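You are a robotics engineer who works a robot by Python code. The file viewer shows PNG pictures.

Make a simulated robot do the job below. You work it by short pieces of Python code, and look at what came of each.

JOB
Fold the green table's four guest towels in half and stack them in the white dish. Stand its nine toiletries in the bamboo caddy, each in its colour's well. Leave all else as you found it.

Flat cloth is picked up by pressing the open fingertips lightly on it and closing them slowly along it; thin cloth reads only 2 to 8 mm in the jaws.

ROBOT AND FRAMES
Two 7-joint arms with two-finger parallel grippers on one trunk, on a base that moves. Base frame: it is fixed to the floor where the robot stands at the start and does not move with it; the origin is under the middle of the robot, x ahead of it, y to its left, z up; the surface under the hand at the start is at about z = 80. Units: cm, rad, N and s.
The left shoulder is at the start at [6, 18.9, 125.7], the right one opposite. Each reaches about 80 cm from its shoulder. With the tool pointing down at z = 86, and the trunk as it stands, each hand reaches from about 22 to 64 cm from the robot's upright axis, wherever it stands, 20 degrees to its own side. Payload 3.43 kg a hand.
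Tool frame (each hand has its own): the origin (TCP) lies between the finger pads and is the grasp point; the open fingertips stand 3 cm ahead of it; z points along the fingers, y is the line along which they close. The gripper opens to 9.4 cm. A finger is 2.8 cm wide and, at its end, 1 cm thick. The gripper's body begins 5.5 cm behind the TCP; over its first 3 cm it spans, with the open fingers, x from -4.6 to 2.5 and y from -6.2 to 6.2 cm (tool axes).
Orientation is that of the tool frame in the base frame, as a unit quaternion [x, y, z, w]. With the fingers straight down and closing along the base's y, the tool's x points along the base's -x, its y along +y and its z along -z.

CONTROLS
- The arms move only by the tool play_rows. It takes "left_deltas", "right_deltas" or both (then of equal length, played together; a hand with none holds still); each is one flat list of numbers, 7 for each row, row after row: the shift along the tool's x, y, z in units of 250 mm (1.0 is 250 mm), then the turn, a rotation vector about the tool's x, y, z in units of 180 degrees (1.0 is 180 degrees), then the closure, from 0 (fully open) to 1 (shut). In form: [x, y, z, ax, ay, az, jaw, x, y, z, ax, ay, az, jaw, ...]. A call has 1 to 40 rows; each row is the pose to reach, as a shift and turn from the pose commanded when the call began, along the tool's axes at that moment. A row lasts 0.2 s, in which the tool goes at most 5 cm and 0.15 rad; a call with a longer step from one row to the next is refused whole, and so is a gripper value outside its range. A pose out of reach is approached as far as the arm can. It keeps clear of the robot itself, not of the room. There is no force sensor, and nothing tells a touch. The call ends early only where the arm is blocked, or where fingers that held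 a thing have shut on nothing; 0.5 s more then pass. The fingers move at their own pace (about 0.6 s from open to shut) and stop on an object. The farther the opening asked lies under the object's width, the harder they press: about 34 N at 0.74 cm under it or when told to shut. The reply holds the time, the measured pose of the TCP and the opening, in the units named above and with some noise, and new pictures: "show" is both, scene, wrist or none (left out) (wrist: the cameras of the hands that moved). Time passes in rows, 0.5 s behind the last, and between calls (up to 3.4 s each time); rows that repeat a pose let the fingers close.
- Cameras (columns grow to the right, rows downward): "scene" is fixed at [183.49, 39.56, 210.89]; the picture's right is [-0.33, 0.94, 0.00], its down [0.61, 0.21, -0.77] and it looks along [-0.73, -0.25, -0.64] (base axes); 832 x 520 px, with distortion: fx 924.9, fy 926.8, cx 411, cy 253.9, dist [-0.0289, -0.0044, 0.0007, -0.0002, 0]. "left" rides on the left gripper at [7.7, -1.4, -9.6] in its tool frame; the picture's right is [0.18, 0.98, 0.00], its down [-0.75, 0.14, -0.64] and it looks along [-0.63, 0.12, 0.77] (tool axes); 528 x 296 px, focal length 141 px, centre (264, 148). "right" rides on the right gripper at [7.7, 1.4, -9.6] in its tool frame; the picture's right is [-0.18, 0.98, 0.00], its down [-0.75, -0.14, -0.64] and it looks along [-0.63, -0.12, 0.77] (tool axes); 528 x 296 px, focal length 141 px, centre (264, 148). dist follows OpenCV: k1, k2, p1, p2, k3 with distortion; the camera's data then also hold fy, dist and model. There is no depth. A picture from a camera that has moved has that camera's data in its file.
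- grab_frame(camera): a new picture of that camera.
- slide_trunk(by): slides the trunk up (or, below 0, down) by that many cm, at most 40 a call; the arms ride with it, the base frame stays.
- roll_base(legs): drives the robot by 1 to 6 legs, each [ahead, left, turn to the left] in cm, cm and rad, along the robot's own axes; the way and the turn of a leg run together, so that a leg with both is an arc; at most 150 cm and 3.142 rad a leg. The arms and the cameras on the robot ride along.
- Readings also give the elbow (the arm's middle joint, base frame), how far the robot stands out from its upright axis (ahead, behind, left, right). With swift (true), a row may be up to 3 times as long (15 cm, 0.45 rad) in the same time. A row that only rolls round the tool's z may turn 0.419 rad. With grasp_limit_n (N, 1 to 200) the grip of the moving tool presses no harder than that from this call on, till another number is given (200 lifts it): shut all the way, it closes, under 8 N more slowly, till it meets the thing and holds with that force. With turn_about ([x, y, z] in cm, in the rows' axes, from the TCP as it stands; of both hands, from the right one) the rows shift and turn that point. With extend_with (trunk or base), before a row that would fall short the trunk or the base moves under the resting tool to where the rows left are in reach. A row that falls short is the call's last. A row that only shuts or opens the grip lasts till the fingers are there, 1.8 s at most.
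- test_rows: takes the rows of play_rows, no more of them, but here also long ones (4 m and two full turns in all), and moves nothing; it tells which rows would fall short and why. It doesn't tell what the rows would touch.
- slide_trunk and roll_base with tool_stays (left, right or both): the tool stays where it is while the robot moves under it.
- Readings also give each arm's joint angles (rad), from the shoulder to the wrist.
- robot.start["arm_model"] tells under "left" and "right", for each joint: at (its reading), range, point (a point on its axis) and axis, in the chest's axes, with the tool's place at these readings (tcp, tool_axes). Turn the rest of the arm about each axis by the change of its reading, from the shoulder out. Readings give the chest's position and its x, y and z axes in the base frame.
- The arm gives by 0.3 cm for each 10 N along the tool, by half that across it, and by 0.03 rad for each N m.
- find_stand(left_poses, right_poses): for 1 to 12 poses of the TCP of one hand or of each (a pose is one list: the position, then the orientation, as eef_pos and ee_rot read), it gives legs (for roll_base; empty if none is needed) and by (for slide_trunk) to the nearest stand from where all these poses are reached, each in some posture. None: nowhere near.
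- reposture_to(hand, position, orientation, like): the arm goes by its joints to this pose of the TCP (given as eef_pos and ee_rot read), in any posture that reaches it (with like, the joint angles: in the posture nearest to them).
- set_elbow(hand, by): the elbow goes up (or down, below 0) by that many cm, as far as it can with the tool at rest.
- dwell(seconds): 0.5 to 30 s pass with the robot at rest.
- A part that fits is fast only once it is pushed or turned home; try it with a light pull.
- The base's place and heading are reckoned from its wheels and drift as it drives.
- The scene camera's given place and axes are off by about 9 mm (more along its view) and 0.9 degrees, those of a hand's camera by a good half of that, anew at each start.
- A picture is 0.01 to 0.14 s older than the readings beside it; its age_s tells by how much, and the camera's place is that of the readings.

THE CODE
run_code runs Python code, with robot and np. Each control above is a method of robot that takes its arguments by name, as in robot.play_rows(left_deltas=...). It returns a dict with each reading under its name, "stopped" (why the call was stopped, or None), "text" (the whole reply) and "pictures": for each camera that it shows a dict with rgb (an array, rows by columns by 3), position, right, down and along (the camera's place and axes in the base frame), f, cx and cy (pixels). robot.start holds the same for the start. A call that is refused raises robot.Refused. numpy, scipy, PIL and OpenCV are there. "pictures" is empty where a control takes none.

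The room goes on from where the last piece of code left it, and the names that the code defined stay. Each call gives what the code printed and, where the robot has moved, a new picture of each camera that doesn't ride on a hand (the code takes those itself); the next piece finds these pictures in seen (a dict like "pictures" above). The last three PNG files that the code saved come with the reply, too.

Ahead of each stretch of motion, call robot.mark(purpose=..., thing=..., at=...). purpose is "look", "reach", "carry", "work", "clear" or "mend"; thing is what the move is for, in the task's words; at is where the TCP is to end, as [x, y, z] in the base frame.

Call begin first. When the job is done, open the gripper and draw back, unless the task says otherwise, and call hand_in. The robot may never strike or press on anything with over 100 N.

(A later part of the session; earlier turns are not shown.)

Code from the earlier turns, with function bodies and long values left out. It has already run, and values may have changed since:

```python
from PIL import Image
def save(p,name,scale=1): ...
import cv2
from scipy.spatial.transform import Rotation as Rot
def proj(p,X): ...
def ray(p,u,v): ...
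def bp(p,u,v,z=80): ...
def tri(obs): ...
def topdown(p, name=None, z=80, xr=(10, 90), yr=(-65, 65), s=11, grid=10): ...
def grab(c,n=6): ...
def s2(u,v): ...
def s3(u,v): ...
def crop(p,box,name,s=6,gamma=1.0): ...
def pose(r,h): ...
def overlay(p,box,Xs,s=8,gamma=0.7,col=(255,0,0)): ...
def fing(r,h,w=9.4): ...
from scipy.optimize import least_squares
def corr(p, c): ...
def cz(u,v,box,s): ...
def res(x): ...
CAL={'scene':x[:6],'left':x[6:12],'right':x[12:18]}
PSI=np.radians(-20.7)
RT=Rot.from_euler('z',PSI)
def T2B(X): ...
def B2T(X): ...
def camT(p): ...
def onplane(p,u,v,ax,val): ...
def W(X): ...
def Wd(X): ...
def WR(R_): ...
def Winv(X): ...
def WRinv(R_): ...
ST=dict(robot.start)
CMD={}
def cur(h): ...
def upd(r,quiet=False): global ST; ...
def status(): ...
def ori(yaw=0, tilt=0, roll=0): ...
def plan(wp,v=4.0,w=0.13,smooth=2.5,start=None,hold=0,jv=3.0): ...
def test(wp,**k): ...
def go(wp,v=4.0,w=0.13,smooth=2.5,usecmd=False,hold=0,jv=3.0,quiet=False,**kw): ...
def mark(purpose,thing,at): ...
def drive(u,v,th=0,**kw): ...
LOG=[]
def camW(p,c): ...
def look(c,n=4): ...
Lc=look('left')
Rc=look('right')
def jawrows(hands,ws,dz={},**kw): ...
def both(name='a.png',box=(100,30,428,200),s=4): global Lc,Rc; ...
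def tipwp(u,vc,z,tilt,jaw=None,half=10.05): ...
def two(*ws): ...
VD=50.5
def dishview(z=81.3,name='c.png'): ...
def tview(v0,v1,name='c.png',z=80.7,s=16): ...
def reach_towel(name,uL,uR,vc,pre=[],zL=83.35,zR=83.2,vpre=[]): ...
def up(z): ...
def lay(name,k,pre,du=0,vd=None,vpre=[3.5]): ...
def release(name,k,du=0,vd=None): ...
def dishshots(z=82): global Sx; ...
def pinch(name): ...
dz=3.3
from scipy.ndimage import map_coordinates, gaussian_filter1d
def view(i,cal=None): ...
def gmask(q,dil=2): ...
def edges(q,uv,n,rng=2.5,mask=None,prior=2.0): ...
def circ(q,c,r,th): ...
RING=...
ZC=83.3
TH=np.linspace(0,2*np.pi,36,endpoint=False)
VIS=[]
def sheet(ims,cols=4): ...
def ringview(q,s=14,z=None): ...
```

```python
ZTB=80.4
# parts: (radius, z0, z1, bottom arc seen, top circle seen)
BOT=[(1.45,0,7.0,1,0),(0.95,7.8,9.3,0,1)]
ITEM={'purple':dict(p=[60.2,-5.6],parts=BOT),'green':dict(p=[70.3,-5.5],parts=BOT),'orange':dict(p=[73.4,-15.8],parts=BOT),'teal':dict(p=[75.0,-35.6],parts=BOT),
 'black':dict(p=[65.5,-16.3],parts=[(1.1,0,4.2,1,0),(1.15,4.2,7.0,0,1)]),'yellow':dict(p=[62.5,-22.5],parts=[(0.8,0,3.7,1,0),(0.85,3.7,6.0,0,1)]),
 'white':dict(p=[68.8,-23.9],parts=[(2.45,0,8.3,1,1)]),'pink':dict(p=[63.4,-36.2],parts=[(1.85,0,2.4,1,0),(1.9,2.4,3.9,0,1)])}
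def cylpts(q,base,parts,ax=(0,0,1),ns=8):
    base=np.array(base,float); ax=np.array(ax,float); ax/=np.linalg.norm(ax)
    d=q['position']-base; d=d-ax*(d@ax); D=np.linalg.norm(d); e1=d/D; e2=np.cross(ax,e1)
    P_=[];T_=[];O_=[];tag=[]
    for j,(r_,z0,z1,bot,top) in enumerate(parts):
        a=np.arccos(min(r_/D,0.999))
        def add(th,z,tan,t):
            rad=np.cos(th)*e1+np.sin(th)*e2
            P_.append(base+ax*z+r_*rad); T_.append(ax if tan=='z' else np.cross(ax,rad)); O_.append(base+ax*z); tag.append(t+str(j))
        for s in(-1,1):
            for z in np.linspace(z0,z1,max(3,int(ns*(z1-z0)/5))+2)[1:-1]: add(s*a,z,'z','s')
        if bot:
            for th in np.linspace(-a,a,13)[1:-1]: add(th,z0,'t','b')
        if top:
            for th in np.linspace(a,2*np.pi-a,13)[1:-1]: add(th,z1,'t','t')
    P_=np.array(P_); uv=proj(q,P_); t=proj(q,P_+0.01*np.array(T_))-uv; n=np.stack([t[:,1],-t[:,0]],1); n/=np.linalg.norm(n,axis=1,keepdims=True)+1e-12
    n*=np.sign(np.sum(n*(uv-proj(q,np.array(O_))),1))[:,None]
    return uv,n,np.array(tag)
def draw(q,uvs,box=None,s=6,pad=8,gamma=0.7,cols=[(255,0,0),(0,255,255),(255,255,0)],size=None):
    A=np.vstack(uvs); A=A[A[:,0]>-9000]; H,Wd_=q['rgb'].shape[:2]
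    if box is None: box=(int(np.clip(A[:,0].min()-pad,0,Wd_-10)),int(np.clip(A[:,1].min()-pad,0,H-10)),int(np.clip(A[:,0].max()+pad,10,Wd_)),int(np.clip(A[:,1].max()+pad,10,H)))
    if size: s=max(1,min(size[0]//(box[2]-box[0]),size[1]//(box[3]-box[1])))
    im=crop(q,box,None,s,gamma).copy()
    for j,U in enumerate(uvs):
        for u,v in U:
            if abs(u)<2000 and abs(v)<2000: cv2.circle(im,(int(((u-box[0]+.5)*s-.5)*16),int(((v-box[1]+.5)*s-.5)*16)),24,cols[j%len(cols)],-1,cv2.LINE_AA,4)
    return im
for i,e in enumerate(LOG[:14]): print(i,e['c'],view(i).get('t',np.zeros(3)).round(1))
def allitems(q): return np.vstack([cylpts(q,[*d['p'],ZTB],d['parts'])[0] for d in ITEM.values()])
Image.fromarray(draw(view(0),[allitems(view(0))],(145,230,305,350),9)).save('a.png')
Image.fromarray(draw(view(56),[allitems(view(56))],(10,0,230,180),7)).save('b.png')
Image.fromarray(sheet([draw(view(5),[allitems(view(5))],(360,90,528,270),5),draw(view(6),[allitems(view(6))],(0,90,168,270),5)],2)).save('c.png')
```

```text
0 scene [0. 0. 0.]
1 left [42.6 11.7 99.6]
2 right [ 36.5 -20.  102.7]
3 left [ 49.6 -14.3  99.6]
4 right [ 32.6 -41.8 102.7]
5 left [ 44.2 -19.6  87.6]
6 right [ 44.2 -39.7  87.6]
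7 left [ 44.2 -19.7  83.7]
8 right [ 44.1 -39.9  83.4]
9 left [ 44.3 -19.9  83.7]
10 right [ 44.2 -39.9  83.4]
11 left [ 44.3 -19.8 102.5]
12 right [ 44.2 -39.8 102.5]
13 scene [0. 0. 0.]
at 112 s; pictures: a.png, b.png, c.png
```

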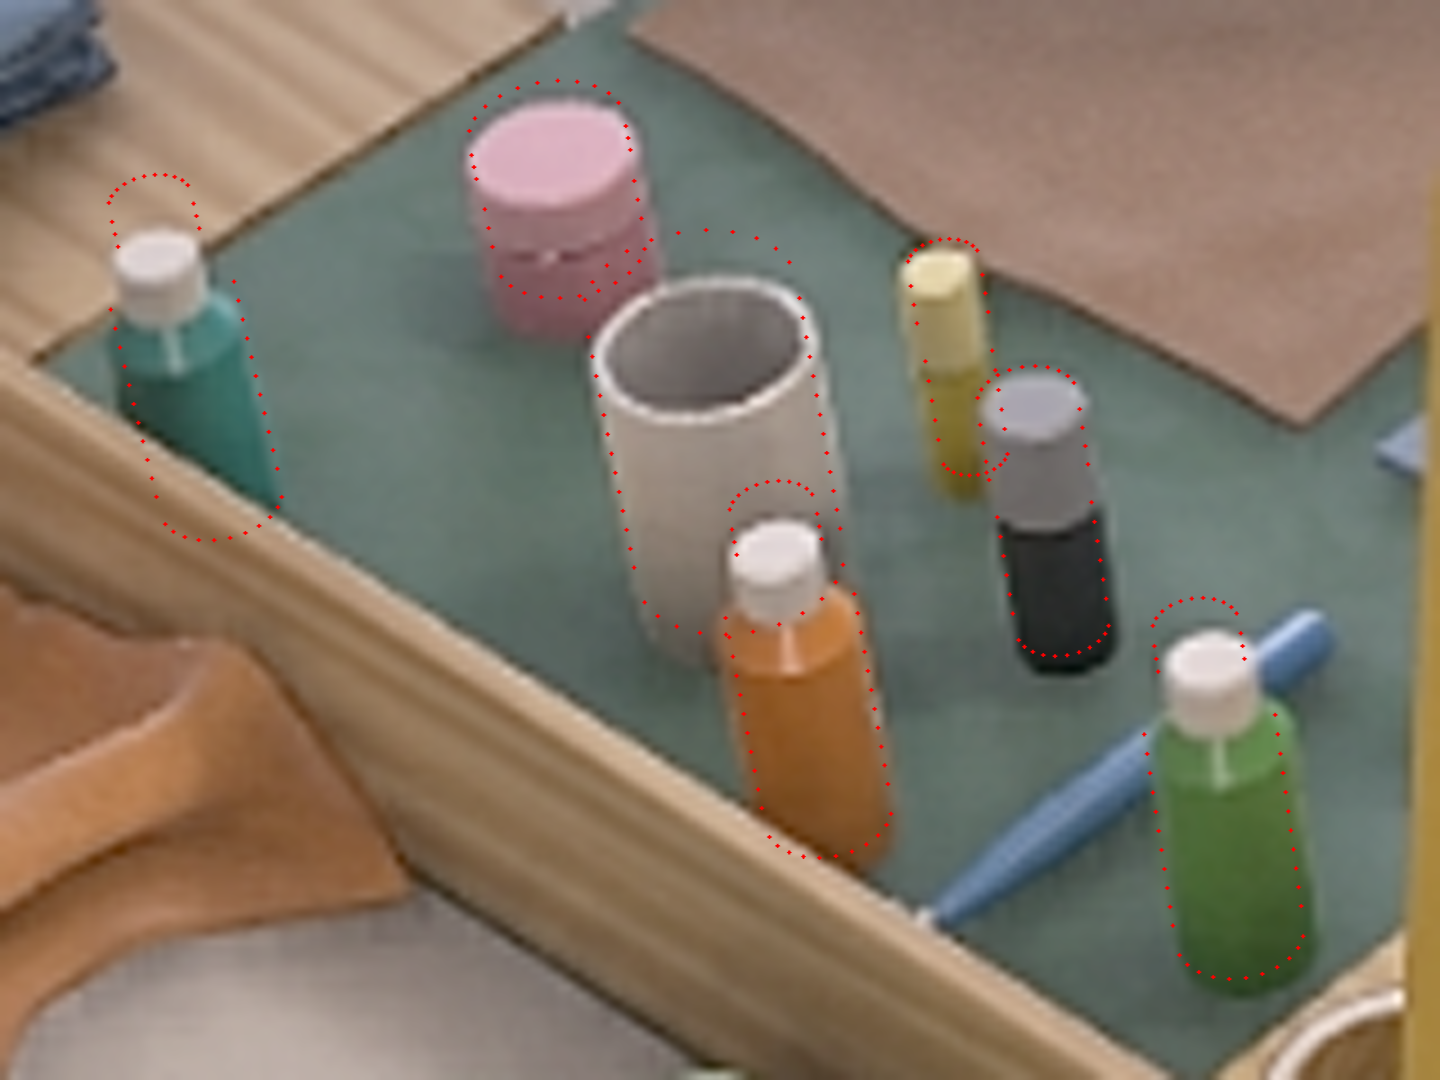

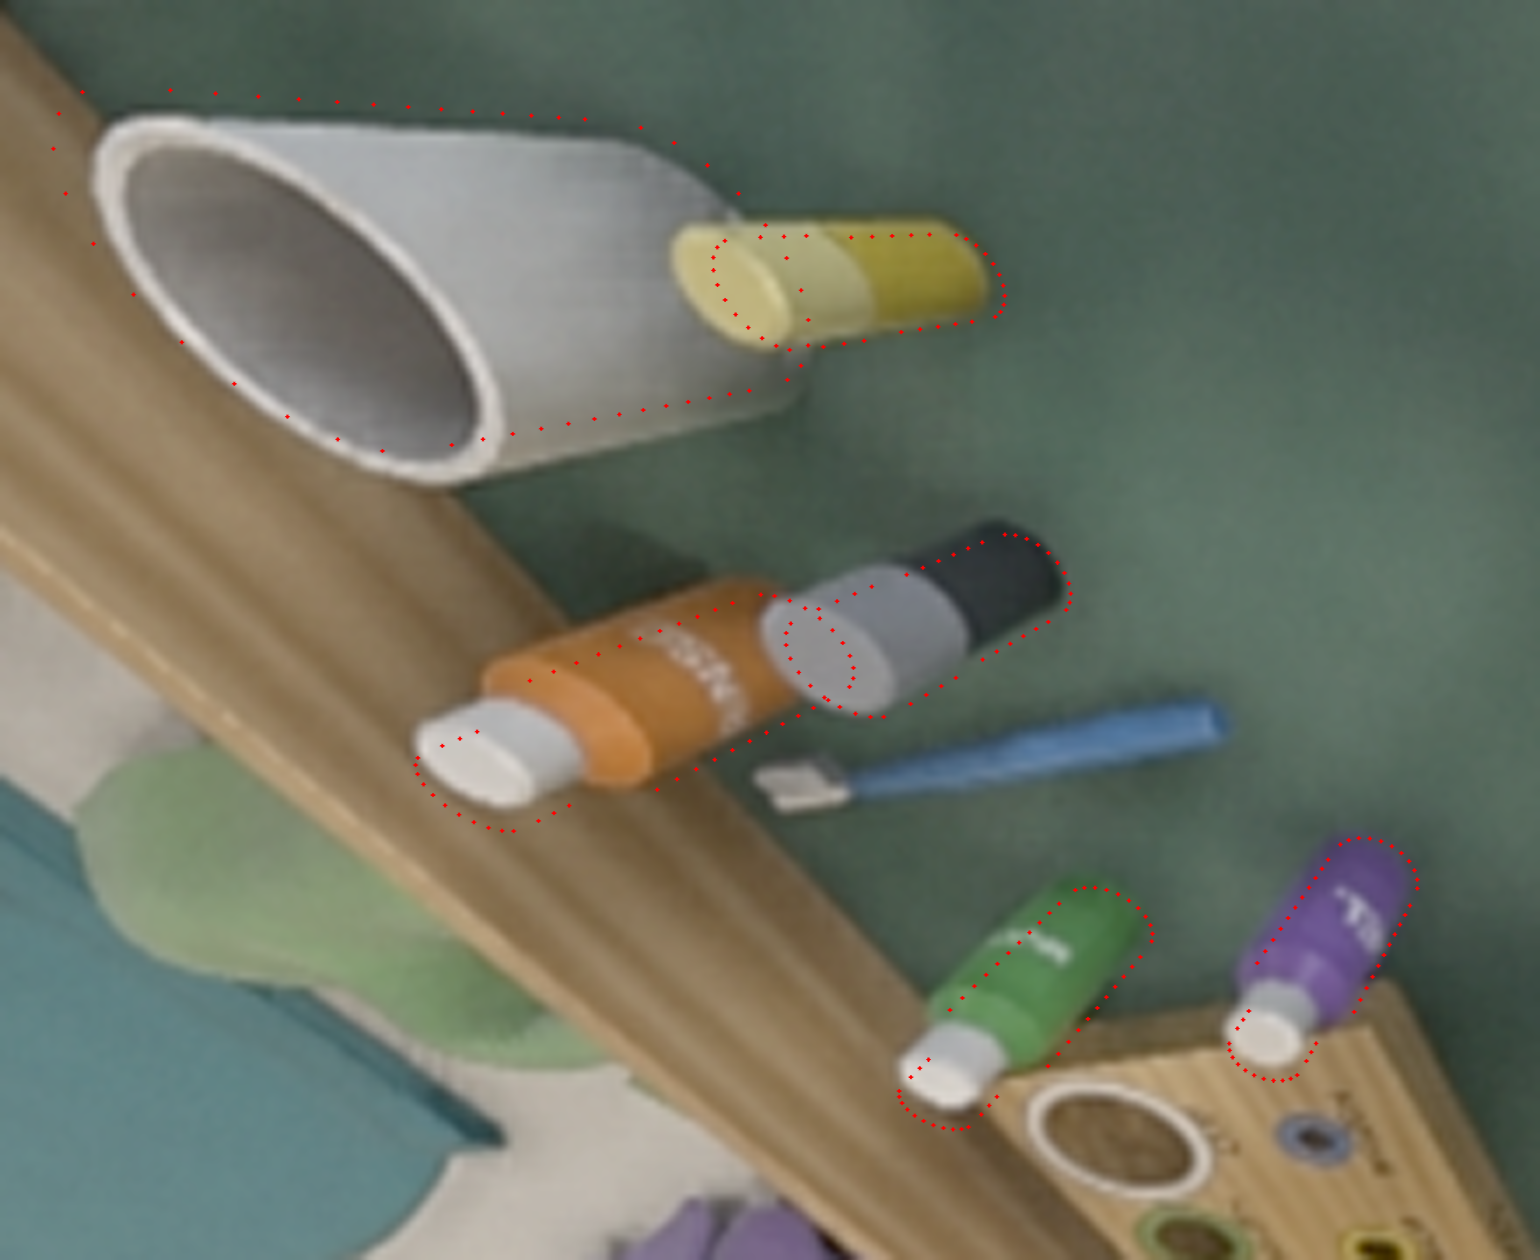

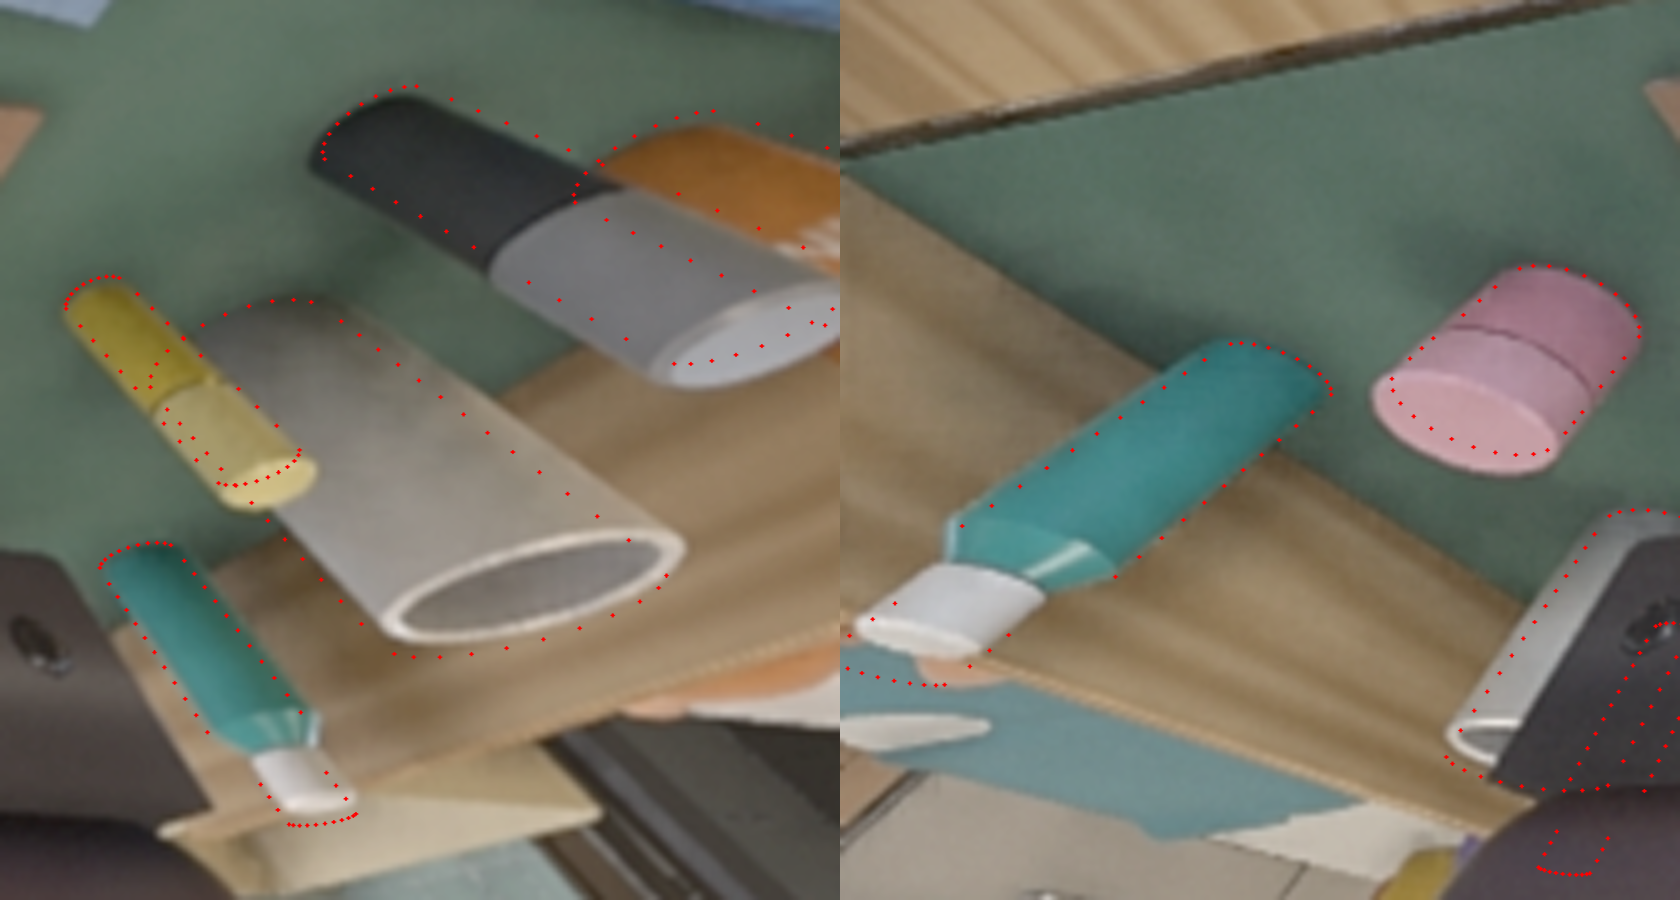

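```python
def cylpts(q,base,parts,ax=(0,0,1),cnt=None):
    base=np.array(base,float); ax=np.array(ax,float); ax/=np.linalg.norm(ax)
    d=q['position']-base; d=d-ax*(d@ax); D=np.linalg.norm(d); e1=d/D; e2=np.cross(ax,e1)
    TH_=[];Z_=[];R_=[];K_=[];tag=[]
    for j,(r_,z0,z1,bot,top) in enumerate(parts):
        a=np.arccos(min(r_/D,0.999)); m=7 if j==0 else 4
        zz=np.linspace(z0,z1,m+2)[1:-1]
        TH_+=[np.full(m,-a),np.full(m,a)];Z_+=[zz,zz];R_+=[np.full(2*m,r_)];K_+=[np.ones(2*m)];tag+=['s%d'%j]*(2*m)
        if bot: TH_+=[np.linspace(-a,a,13)[1:-1]];Z_+=[np.full(11,z0)];R_+=[np.full(11,r_)];K_+=[np.zeros(11)];tag+=['b%d'%j]*11
        if top: TH_+=[np.linspace(a,2*np.pi-a,13)[1:-1]];Z_+=[np.full(11,z1)];R_+=[np.full(11,r_)];K_+=[np.zeros(11)];tag+=['t%d'%j]*11
    TH_,Z_,R_,K_=map(np.concatenate,(TH_,Z_,R_,K_))
    rad=np.cos(TH_)[:,None]*e1+np.sin(TH_)[:,None]*e2; O_=base+Z_[:,None]*ax; P_=O_+R_[:,None]*rad
    T_=np.where(K_[:,None]>0,ax,np.cross(ax,rad))
    uv=proj(q,P_); t=proj(q,P_+0.01*T_)-uv; n=np.stack([t[:,1],-t[:,0]],1); n/=np.linalg.norm(n,axis=1,keepdims=True)+1e-12
    n*=np.sign(np.sum(n*(uv-proj(q,O_)),1))[:,None]
    return uv,n,np.array(tag),P_
SHAPE={'bottle':[1.5,1.0,8.7],'black':[1.17,1.22,7.4],'yellow':[0.85,0.9,6.6],'white':[2.45,2.45,8.0],'pink':[1.9,1.97,4.4]}
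KIND={k:('bottle' if k in('purple','green','orange','teal') else k) for k in ITEM}
def parts(kind,sh=None):
    r0,r1,H=SHAPE[kind] if sh is None else sh
    if kind=='bottle': return [(r0,0,H-2.3,1,0),(r1,H-1.4,H,0,1)]
    if kind=='white': return [(r0,0,H,1,1)]
    f={'black':0.58,'yellow':0.58,'pink':0.58}[kind]
    return [(r0,0,H*f,1,0),(r1,H*f,H,0,1)]
POS={k:np.array(d['p'],float)+[0.25,0] for k,d in ITEM.items()}
def hidden(q,P_,others,ztb):
    # is the point behind another toiletry or the back board?
    C=q['position']; h=np.zeros(len(P_),bool); ts=np.linspace(0.3,0.985,70)
    X=C+ts[None,:,None]*(P_-C)[:,None,:]
    for (p,kind,z0) in others:
        r0,r1,H=SHAPE[kind]; h|=np.any((np.linalg.norm(X[...,:2]-p,axis=-1)<max(r0,r1)+0.35)&(X[...,2]<z0+H+0.35),1)
    h|=np.any((X[...,0]>78.9)&(X[...,0]<81)&(X[...,2]<88.5),1)
    return h
AM=robot.start['arm_model']
def jointjac(st,h):
    # twist (about the world origin, table frame) of each joint
    m=AM[h]; dq=np.array(st[h+'_joint angles'])-m['at']; Rc_=np.array(st['chest axes']).T
    if abs(np.arctan2(Rc_[1,0],Rc_[0,0])-st['robot x, y, heading'][2])>0.05: Rc_=Rc_.T
    pc=np.array(st['chest position']); R_=Rot.identity(); t=np.zeros(3); out=[]
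    for p,a,d in zip(m['point'],m['axis'],dq):
        pw=R_.apply(p)+t; aw=R_.apply(a); out.append((B2T(Rc_@pw+pc),B2T(Rc_@aw)))
        Rj=Rot.from_rotvec(aw*d); R_=Rj*R_; t=Rj.apply(t-pw)+pw
    return out,B2T(Rc_@(R_.apply(m['tcp'])+t)+pc)
for i in (1,43,52): print(jointjac(LOG[i]['st'],LOG[i]['c'])[1],view(i)['t'])
def standof(i):
    b=LOG[i]['st']['robot x, y, heading']
    for j,s in enumerate(STANDS):
        if s[0]<=i<=s[1]: return j
STANDS=[(0,2),(3,13),(14,50),(51,57),(58,10**6)]
ZERO={c:np.zeros(6) for c in CAL}
G={'cal_'+c:CAL[c].copy() for c in CAL}; G.update({'dq_left':np.zeros(7),'dq_right':np.zeros(7),'z':np.array([ZTB,ZC])})
for k in RING: G['ring_'+k]=np.array(RING[k],float)
for k in POS: G['pos_'+k]=POS[k].copy()
for k in SHAPE: G['sh_'+k]=np.array(SHAPE[k],float)
def predc(i,G_):
    e=LOG[i]; c=e['c']; out=G_['cal_'+c].copy(); J={'cal_'+c:np.eye(6)}
    if c=='scene': return out,J
    q=view(i,ZERO); B=np.stack([q['right'],q['down'],q['along']],1); C=q['position']
    tw=lambda p,a: np.concatenate([B.T@np.cross(a,C-p),B.T@a])
    J['dq_'+c]=np.stack([tw(p,a) for p,a in jointjac(e['st'],c)[0]],1)
    s=standof(i)
    if s>0:
        b=B2T([*e['st']['robot x, y, heading'][:2],0])
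        J['st%d'%s]=np.stack([np.r_[B.T@[1,0,0],0,0,0],np.r_[B.T@[0,1,0],0,0,0],tw(b,np.array([0,0,1.]))],1); G_.setdefault('st%d'%s,np.zeros(3))
    return sum(J[k]@G_[k] for k in J),J
def vcam(i,c6=None):
    q0=view(i,ZERO); return corr(q0,G['v%d'%i] if c6 is None and 'v%d'%i in G else (predc(i,G)[0] if c6 is None else c6))
def model(q,ob,g):
    t,k=ob
    if t=='ring': r_=g['ring_'+k]; uv,n=circ(q,[r_[0],r_[1],g['z'][1]],r_[2],TH); return uv,n,np.array([r_[0],r_[1],g['z'][1]])+r_[2]*np.stack([np.cos(TH),np.sin(TH),0*TH],1)
    uv,n,tag,P_=cylpts(q,[*g['pos_'+k],g['z'][0]],parts(KIND[k],g['sh_'+KIND[k]])); return uv,n,P_
def deps(ob): return ['ring_'+ob[1],'z'] if ob[0]=='ring' else ['pos_'+ob[1],'sh_'+KIND[ob[1]],'z']
MOVED={}  # name -> (first log id at which it no longer stands on the table, first id in the well)
def standing(i): return [k for k in POS if i<MOVED.get(k,(10**6,))[0]]
def obstacles(i,skip=None):
    o=[(G['pos_'+k],KIND[k],G['z'][0]) for k in standing(i) if k!=skip]
    o+=[(G['ring_'+k][:2],KIND[k],G['z'][0]+0.6) for k,m in MOVED.items() if k in KIND and len(m)>1 and i>=m[1] and k!=skip]
    return o
XMASK={}
def observe(i,rng):
    q=vcam(i); m=gmask(view(i)); out=[]
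    if i in XMASK: m=m|XMASK[i]
    obs=[('item',k) for k in standing(i)]+([('ring',k) for k in RING if not(k in MOVED and len(MOVED[k])>1 and i>=MOVED[k][1])] if q['c']!='scene' else [])
    for ob in obs:
        if q['c']=='scene' and ob[1]=='purple': continue
        uv,n,P_=model(q,ob,G); D=np.linalg.norm(P_.mean(0)-q['position'])
        if q['c']!='scene' and D>(42 if ob[0]=='ring' else 48): continue
        if np.all((uv[:,0]<0)|(uv[:,0]>q['rgb'].shape[1])|(uv[:,1]<0)|(uv[:,1]>q['rgb'].shape[0])): continue
        off,b,ok=edges(q,uv,n,min(rng,2.0) if ob[0]=='ring' else rng,m,prior=rng*0.7)
        ok&=~hidden(q,P_,obstacles(i,ob[1] if ob[0]=='item' else None),G['z'][0])
        if ok.sum()>=6: out.append((ob,uv+off[:,None]*n,n,ok,np.minimum(b/12,1)))
    return out
def priors():
    pr={'cal_scene':(CAL0['scene'],[.6]*3+[.01]*3),'z':([80.42,83.3],[0.1,1])}
    for h in('left','right'): pr['cal_'+h]=(CAL0[h],[.15]*3+[.006]*3); pr['dq_'+h]=(np.zeros(7),[.004]*7)
    for k in G:
        if k.startswith('st'): pr[k]=(np.zeros(3),[.6,.6,.006])
        if k.startswith(('ring','pos','sh')): pr[k]=(G[k].copy(),[0.7]*len(G[k]))
    return pr
CAL0={c:CAL[c].copy() for c in CAL}
def ba(ids,rngs=(4,3,2,1.5,1.5),verbose=True):
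    for i in ids: G.setdefault('v%d'%i,predc(i,G)[0])
    for rng in rngs:
        OB={i:observe(i,rng) for i in ids}
        for it in range(2):
            keys=[k for k in G if not(k[0]=='v' and int(k[1:]) not in ids)]; ix={};N=0
            for k in keys: ix[k]=np.arange(N,N+len(G[k]));N+=len(G[k])
            Hs=np.zeros((N,N));g=np.zeros(N); allr=[]
            def add(r,Js,w):
                I=np.concatenate([ix[k] for k in Js]); J=np.hstack(list(Js.values()))*w[:,None]; Hs[np.ix_(I,I)]+=J.T@J; g[I]+=J.T@(r*w)
            for k,(m,s) in priors().items(): add(G[k]-m,{k:np.eye(len(s))},1/np.array(s))
            for i in ids:
                pc,J=predc(i,G); Js={k:-v for k,v in J.items()}; Js['v%d'%i]=np.eye(6)
                add(G['v%d'%i]-pc,Js,1/np.array([.07]*3+[.002]*3))
                q0=view(i,ZERO); c6=G['v%d'%i]; q=corr(q0,c6); eps=np.array([.01]*3+[.0003]*3); qs=[corr(q0,c6+np.eye(6)[a]*eps[a]) for a in range(6)]
                for ob,pt,n,ok,wt in OB[i]:
                    f=lambda q_,g_: np.sum((model(q_,ob,g_)[0]-pt)*n,1)[ok]
                    r0=f(q,G); Js={'v%d'%i:np.stack([(f(qs[a],G)-r0)/eps[a] for a in range(6)],1)}
                    for k in deps(ob):
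                        cols=[]
                        for a in range(len(G[k])):
                            g_=dict(G); g_[k]=G[k]+0.01*np.eye(len(G[k]))[a]; cols.append((f(q,g_)-r0)/0.01)
                        Js[k]=np.stack(cols,1)
                    add(r0,Js,wt[ok]/0.7/np.sqrt(1+(r0/(0.25*rng))**2)); allr.append(r0)
            d=np.linalg.solve(Hs,-g)
            for k in keys: G[k]=G[k]+d[ix[k]]
        for k in SHAPE: SHAPE[k]=list(G['sh_'+k])
        A=np.concatenate(allr)
        if verbose: print(rng,len(A),np.median(np.abs(A)).round(3))
    global SD
    sd=np.sqrt(np.diag(np.linalg.inv(Hs))); SD={k:sd[ix[k]] for k in keys}
    return OB
IDS=[0,1,2,3,4,5,6,7,8,11,12,14,15,42,43,51,52,53,54,55,56,58,59]
import time;t0=time.time()
OB=ba(IDS); print(time.time()-t0)
for k in G:
    if k[0]!='v': print(k,G[k],SD[k])
```

```text
[42.353 11.802 99.749] [42.557 11.741 99.64 ]
[ 44.426  14.562 101.002] [ 44.599  14.458 100.93 ]
[60.781 13.253 95.101] [60.894 13.09  95.01 ]
4 3613 0.279
3 3623 0.155
2 3636 0.147
1.5 3629 0.141
1.5 3633 0.139
69.26284766197205
cal_scene [ 0.    -0.013 -0.297  0.012  0.001  0.024] [0.446 0.436 0.434 0.003 0.003 0.004]
cal_left [ 0.257 -0.149  0.897 -0.002  0.    -0.007] [0.063 0.088 0.089 0.002 0.003 0.004]
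cal_right [-0.123  0.051  0.556 -0.     0.005 -0.002] [0.092 0.1   0.101 0.002 0.003 0.004]
dq_left [ 0.002  0.002  0.001 -0.001 -0.003 -0.     0.   ] [0.002 0.003 0.003 0.003 0.003 0.003 0.004]
dq_right [-0.002 -0.     0.001  0.003  0.001  0.003 -0.   ] [0.003 0.003 0.003 0.003 0.003 0.003 0.004]
z [80.301 83.251] [0.082 0.089]
ring_white [73.156  3.531  3.259] [0.122 0.118 0.012]
ring_green [73.691  9.692  2.399] [0.122 0.118 0.012]
ring_purple [73.706 15.134  2.38 ] [0.124 0.12  0.013]
ring_orange [73.764 20.587  2.429] [0.131 0.123 0.017]
ring_teal [73.74  26.032  2.461] [0.203 0.219 0.194]
ring_blue [65.737  4.74   1.425] [0.111 0.108 0.008]
ring_yellow [66.248 11.685  1.536] [0.112 0.108 0.009]
ring_black [66.282 18.141  1.984] [0.115 0.111 0.011]
ring_pink [66.329 24.777  2.434] [0.125 0.116 0.017]
pos_purple [60.409 -4.727] [0.11 0.1 ]
pos_green [70.307 -4.922] [0.12  0.112]
pos_orange [ 73.661 -15.226] [0.131 0.12 ]
pos_teal [ 75.472 -34.494] [0.155 0.135]
pos_black [ 65.551 -15.669] [0.123 0.109]
pos_yellow [ 62.88  -21.854] [0.126 0.11 ]
pos_white [ 69.244 -22.632] [0.133 0.117]
pos_pink [ 63.902 -34.844] [0.147 0.122]
sh_bottle [1.574 0.999 8.726] [0.009 0.009 0.024]
sh_black [1.19  1.252 7.237] [0.009 0.013 0.029]
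sh_yellow [0.9   0.908 6.316] [0.01  0.012 0.027]
sh_white [2.607 2.45  7.85 ] [0.012 0.7   0.026]
sh_pink [2.092 2.066 4.27 ] [0.014 0.018 0.029]
st1 [0.029 0.313 0.007] [0.113 0.167 0.003]
st2 [-0.21   0.078  0.004] [0.162 0.21  0.003]
st3 [-0.103  0.217  0.007] [0.11  0.157 0.002]
st4 [-0.315  0.141  0.003] [0.174 0.223 0.003]
at 112 s; pictures: none, as the robot has not moved
```

```python
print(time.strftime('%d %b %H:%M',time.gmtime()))
def showfit(i,box=None,s=6):
    q=vcam(i); A=[model(q,ob,G)[0][ok] for ob,pt,n,ok,wt in OB[i]]; B=[pt[ok] for ob,pt,n,ok,wt in OB[i]]
    return draw(q,[np.vstack(B),np.vstack(A)],box,s,cols=[(0,255,255),(255,0,0)])
Image.fromarray(showfit(56,(10,0,230,200),7)).save('a.png')
for k in RING: RING[k]=list(G['ring_'+k])
ZC=G['z'][1]
Image.fromarray(np.vstack([topdown(vcam(i),None,z=ZC,xr=(61,79),yr=(-2,31),s=45,grid=1) for i in (52,59)])).save('b.png')
# radial profiles
import matplotlib; matplotlib.use('Agg')
```

```text
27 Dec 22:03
Traceback (most recent call last):
  File "code39", line 11, in <module>
    import matplotlib; matplotlib.use('Agg')
    ^^^^^^^^^^^^^^^^^
ModuleNotFoundError: No module named 'matplotlib'
at 112 s; pictures: a.png, b.png
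```

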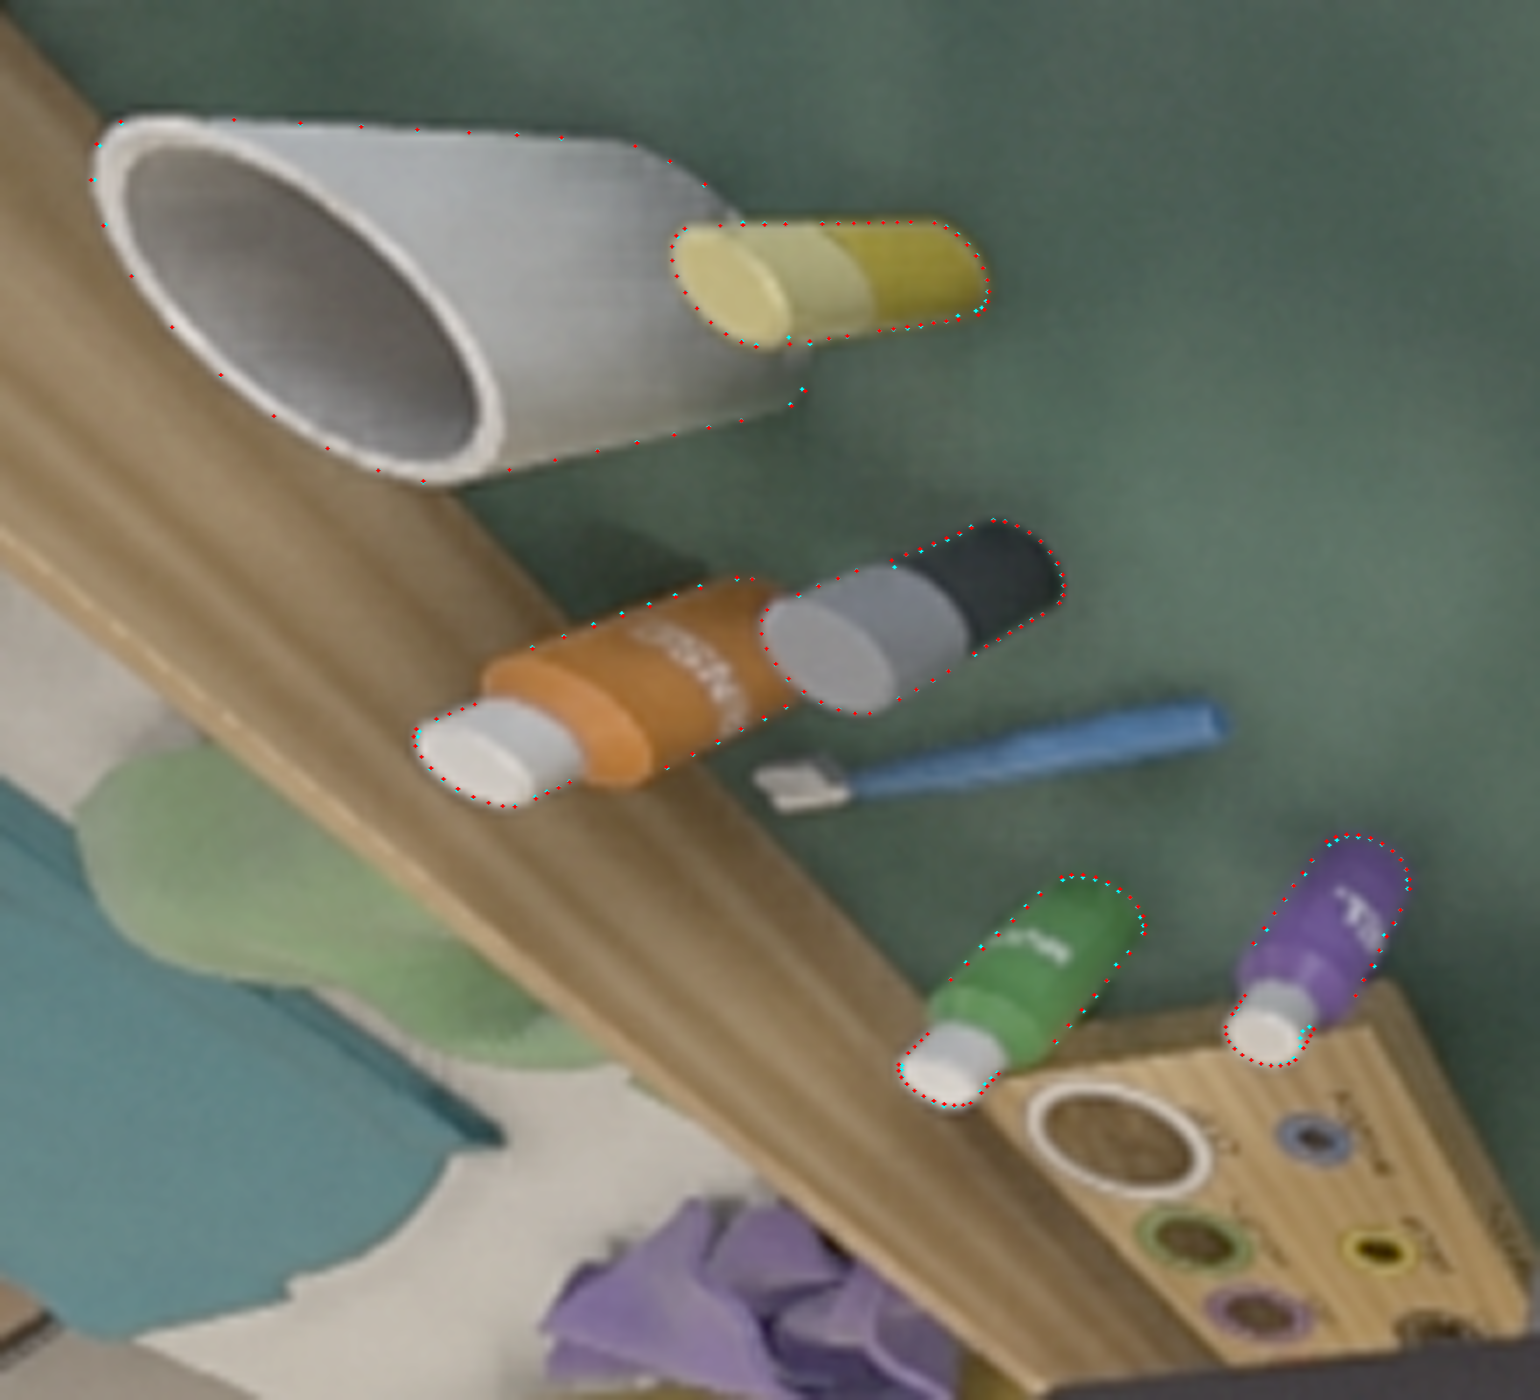

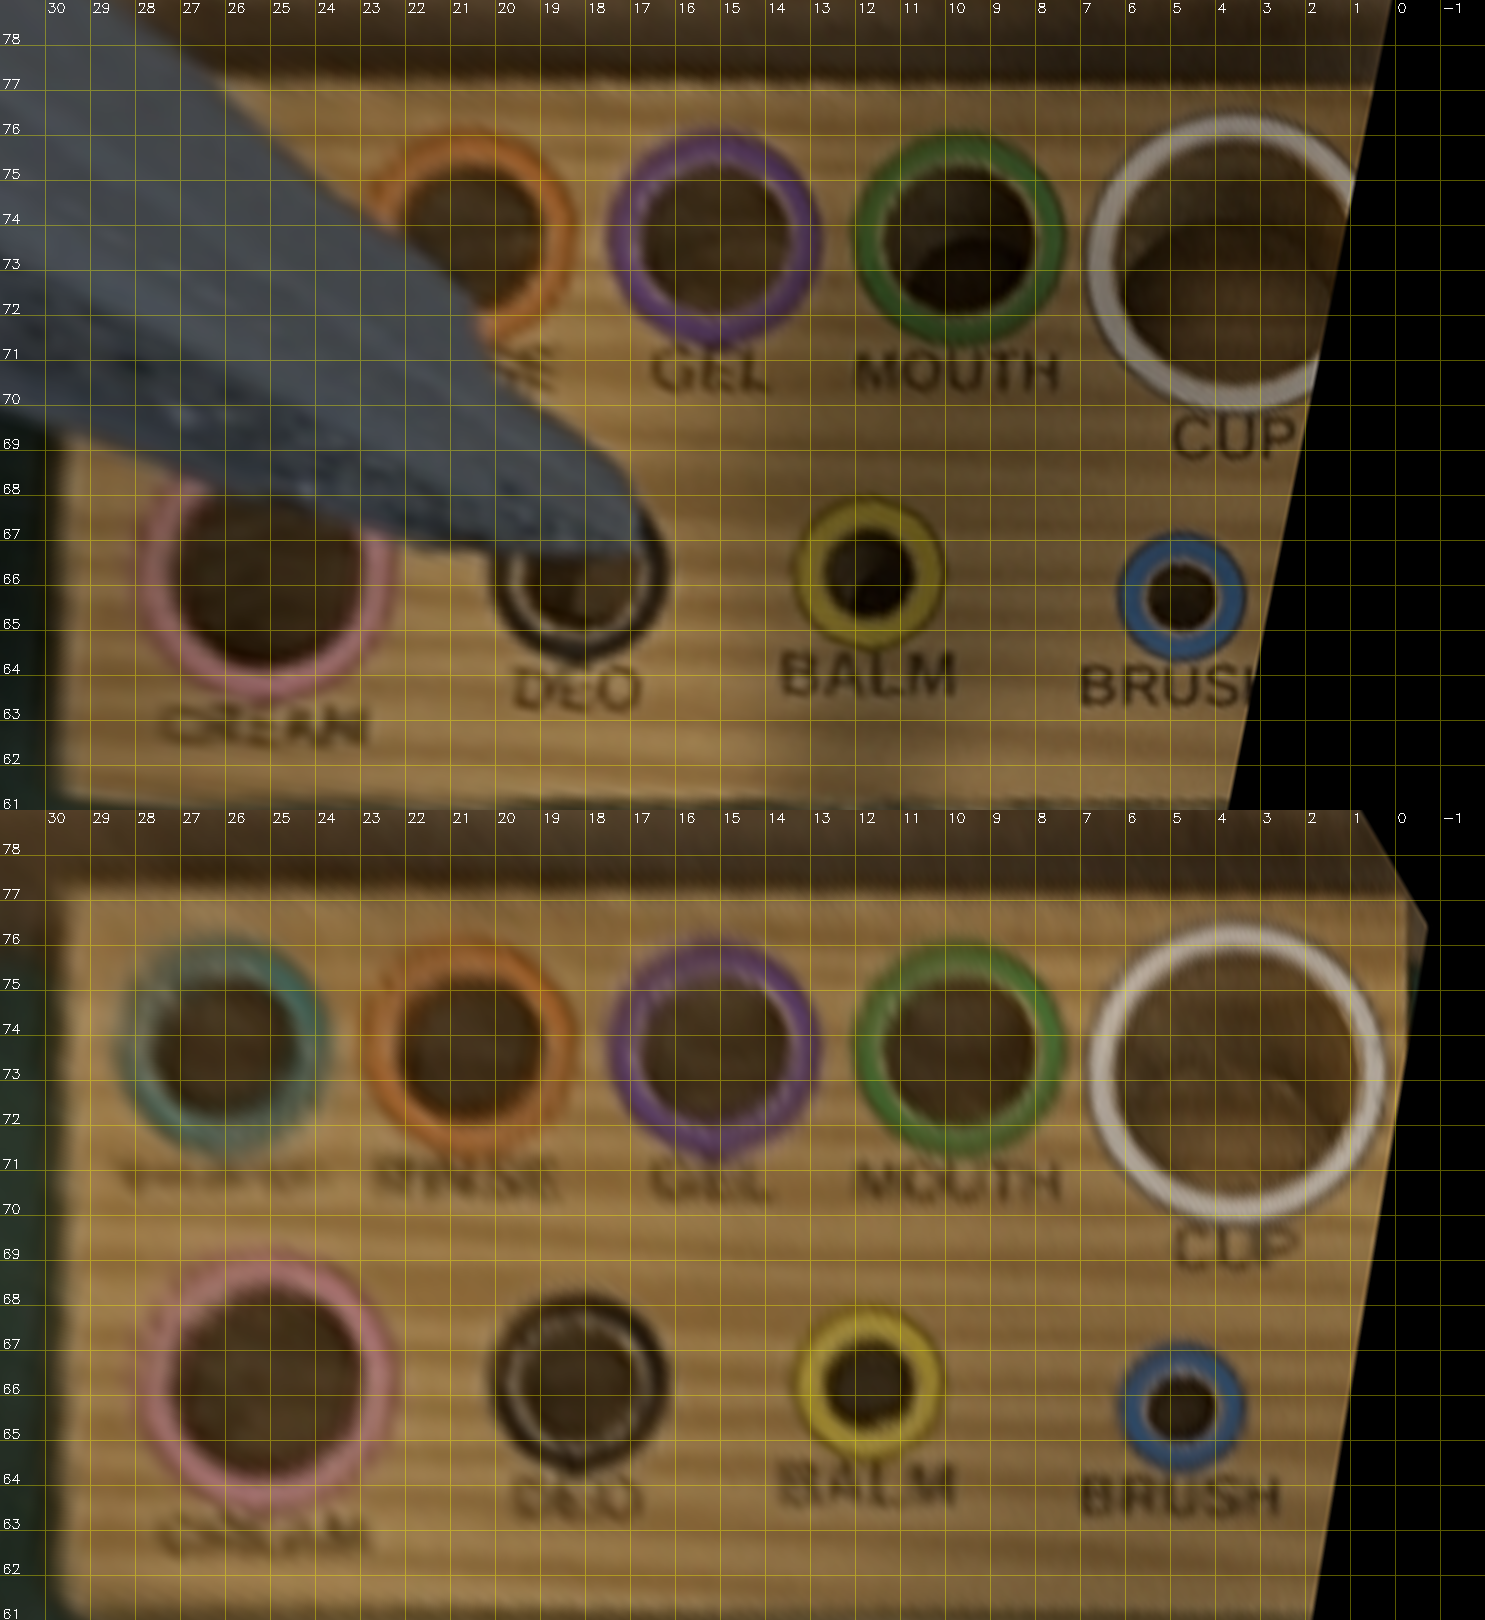

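```python
X,e=tri([(vcam(6),*s3(773,147)),(vcam(8),*cz(629,766-680,(100,30),4)),(vcam(12),*cz(631,745-680,(100,30),4))]); print('shelf corner',X,e)
X,e=tri([(vcam(6),*s3(830,117)),(vcam(8),*cz(708,717-680,(100,30),4)),(vcam(12),*cz(700,711-680,(100,30),4))]); print('leg foot',X,e)
q=vcam(8)
for z in (10,15,20,25): print(z,bp(q,*cz(629,766-680,(100,30),4),z))
# own IK check, to compare stands
def fk(h,qj):
    m=AM[h]; R_=Rot.identity(); t=np.zeros(3)
    for p,a,d in zip(m['point'],m['axis'],np.array(qj)-m['at']):
        pw=R_.apply(p)+t; Rj=Rot.from_rotvec(R_.apply(a)*d); R_=Rj*R_; t=Rj.apply(t-pw)+pw
    return R_.apply(m['tcp'])+t, R_*Rot.from_matrix(np.array(m['tool_axes']).T)
def ik(h,p,R_,base,q0=None,cz_=125.66):
    p=np.array(p,float)-[base[0]-0.15,base[1],cz_]; lo,hi=np.array(AM[h]['range']).T
    q0=np.array(q0 if q0 is not None else [0,1.0,0.35,1.1,0,0.3,0.])
    def f(x):
        a,b=fk(h,x); return np.r_[a-p,30*(b*R_.inv()).as_rotvec(),0.05*(x-q0)]
    s=least_squares(f,np.clip(q0,lo+.06,hi-.06),bounds=(lo+.05,hi-.05)); return s.x.round(2),np.linalg.norm(s.fun[:6]).round(2)
for base,tilt in [((17,14),20),((19,14),15),((19,14),20)]:
    print(base,tilt,[ik('right',p,ori(0,tilt),base) for p in([74.5,-34.5,88],[72.7,26,88.5],[72.7,26,100])])
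```

```text
shelf corner [ 46.014 -41.447  33.884] [[-0.5, 0.1], [-0.0, -0.1], [0.5, 0.0]]
leg foot [ 35.509 -41.149 -11.134] [[-0.2, -0.5], [0.5, 0.3], [-0.2, 0.2]]
10 [ 47.229 -39.361  10.   ]
15 [ 46.973 -39.789  15.   ]
20 [ 46.717 -40.217  20.   ]
25 [ 46.461 -40.644  25.   ]
(17, 14) 20 [(array([ 0.59,  1.46,  0.19,  0.65,  0.35,  0.58, -0.86]), np.float64(0.0)), (array([-0.62,  1.37,  0.28,  0.7 , -0.39,  0.54,  0.93]), np.float64(0.0)), (array([-0.62,  1.04,  0.3 ,  0.93, -0.35,  0.61,  0.88]), np.float64(0.0))]
(19, 14) 15 [(array([ 0.59,  1.43,  0.18,  0.71,  0.25,  0.61, -0.78]), np.float64(0.0)), (array([-0.62,  1.35,  0.25,  0.77, -0.28,  0.58,  0.84]), np.float64(0.0)), (array([-0.62,  1.03,  0.27,  0.98, -0.25,  0.66,  0.8 ]), np.float64(0.0))]
(19, 14) 20 [(array([ 0.61,  1.34,  0.33,  0.71,  0.41,  0.51, -0.94]), np.float64(0.0)), (array([-0.64,  1.26,  0.4 ,  0.74, -0.45,  0.49,  1.02]), np.float64(0.0)), (array([-0.64,  0.95,  0.38,  0.99, -0.39,  0.57,  0.95]), np.float64(0.0))]
at 112 s; pictures: none, as the robot has not moved
```

```python
TILT=20; RG=ori(0,TILT)
off=np.array([5.3-19,44.4-14,0])
wp={'left':[(np.array([64,45,101])+off,ori(-90,0,-20),9.4)],'right':[(np.array([56,-4.7,98])+off,RG,4.6)]}
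print(ori(-90,0,-20).apply([0,0,1]))
test(wp)
mark('reach','purple gel bottle',[56,-4.7,98])
go(wp,v=3.5,smooth=3)
b=ST['robot x, y, heading']; h_=b[2]-PSI; p=W([b[0],b[1],0])
d=Rot.from_euler('z',-h_).apply([19-p[0],14-p[1],0])
r=robot.roll_base(legs=[[2.0,-12.0,0.0],[float(d[0]-2),float(d[1]+12),0.0]]); CMD.clear(); upd(r)
STANDS[-1]=(58,len(LOG)-1); STANDS.append((len(LOG),10**6))
both(box=(0,0,528,230),s=3); print(Lc['id'],Rc['id'])
```

```text
[ 0.    -0.342 -0.94 ]
15 rows: every row is in reach
left [ 50.35  75.47 101.  ] x [ 0.007  0.939 -0.344] z [ 0.001 -0.344 -0.939] w 9.4 q [0.456, 0.707, 0.424, 1.447, 0.456, 0.777, -2.398]
right [42.22 25.83 98.02] x [-0.939  0.005 -0.343] z [ 0.343 -0.006 -0.939] w 4.53 q [-0.019, -0.284, 1.585, 1.513, 0.541, -0.03, -0.513]
base [ 5.31 44.4 ] 0.0033 chest z 125.65 t 116.0
left [ 64.    44.64 101.06] x [ 0.007  0.94  -0.342] z [ 0.002 -0.342 -0.94 ] w 9.4 q [0.454, 0.705, 0.424, 1.447, 0.456, 0.775, -2.398]
right [55.84 -4.97 98.05] x [-0.939  0.005 -0.343] z [ 0.343 -0.006 -0.939] w 4.53 q [-0.019, -0.283, 1.58, 1.517, 0.541, -0.03, -0.515]
base [18.94 13.38] 0.0093 chest z 125.66 t 119.1
66 67
at 119 s; pictures: scene, a.png
```

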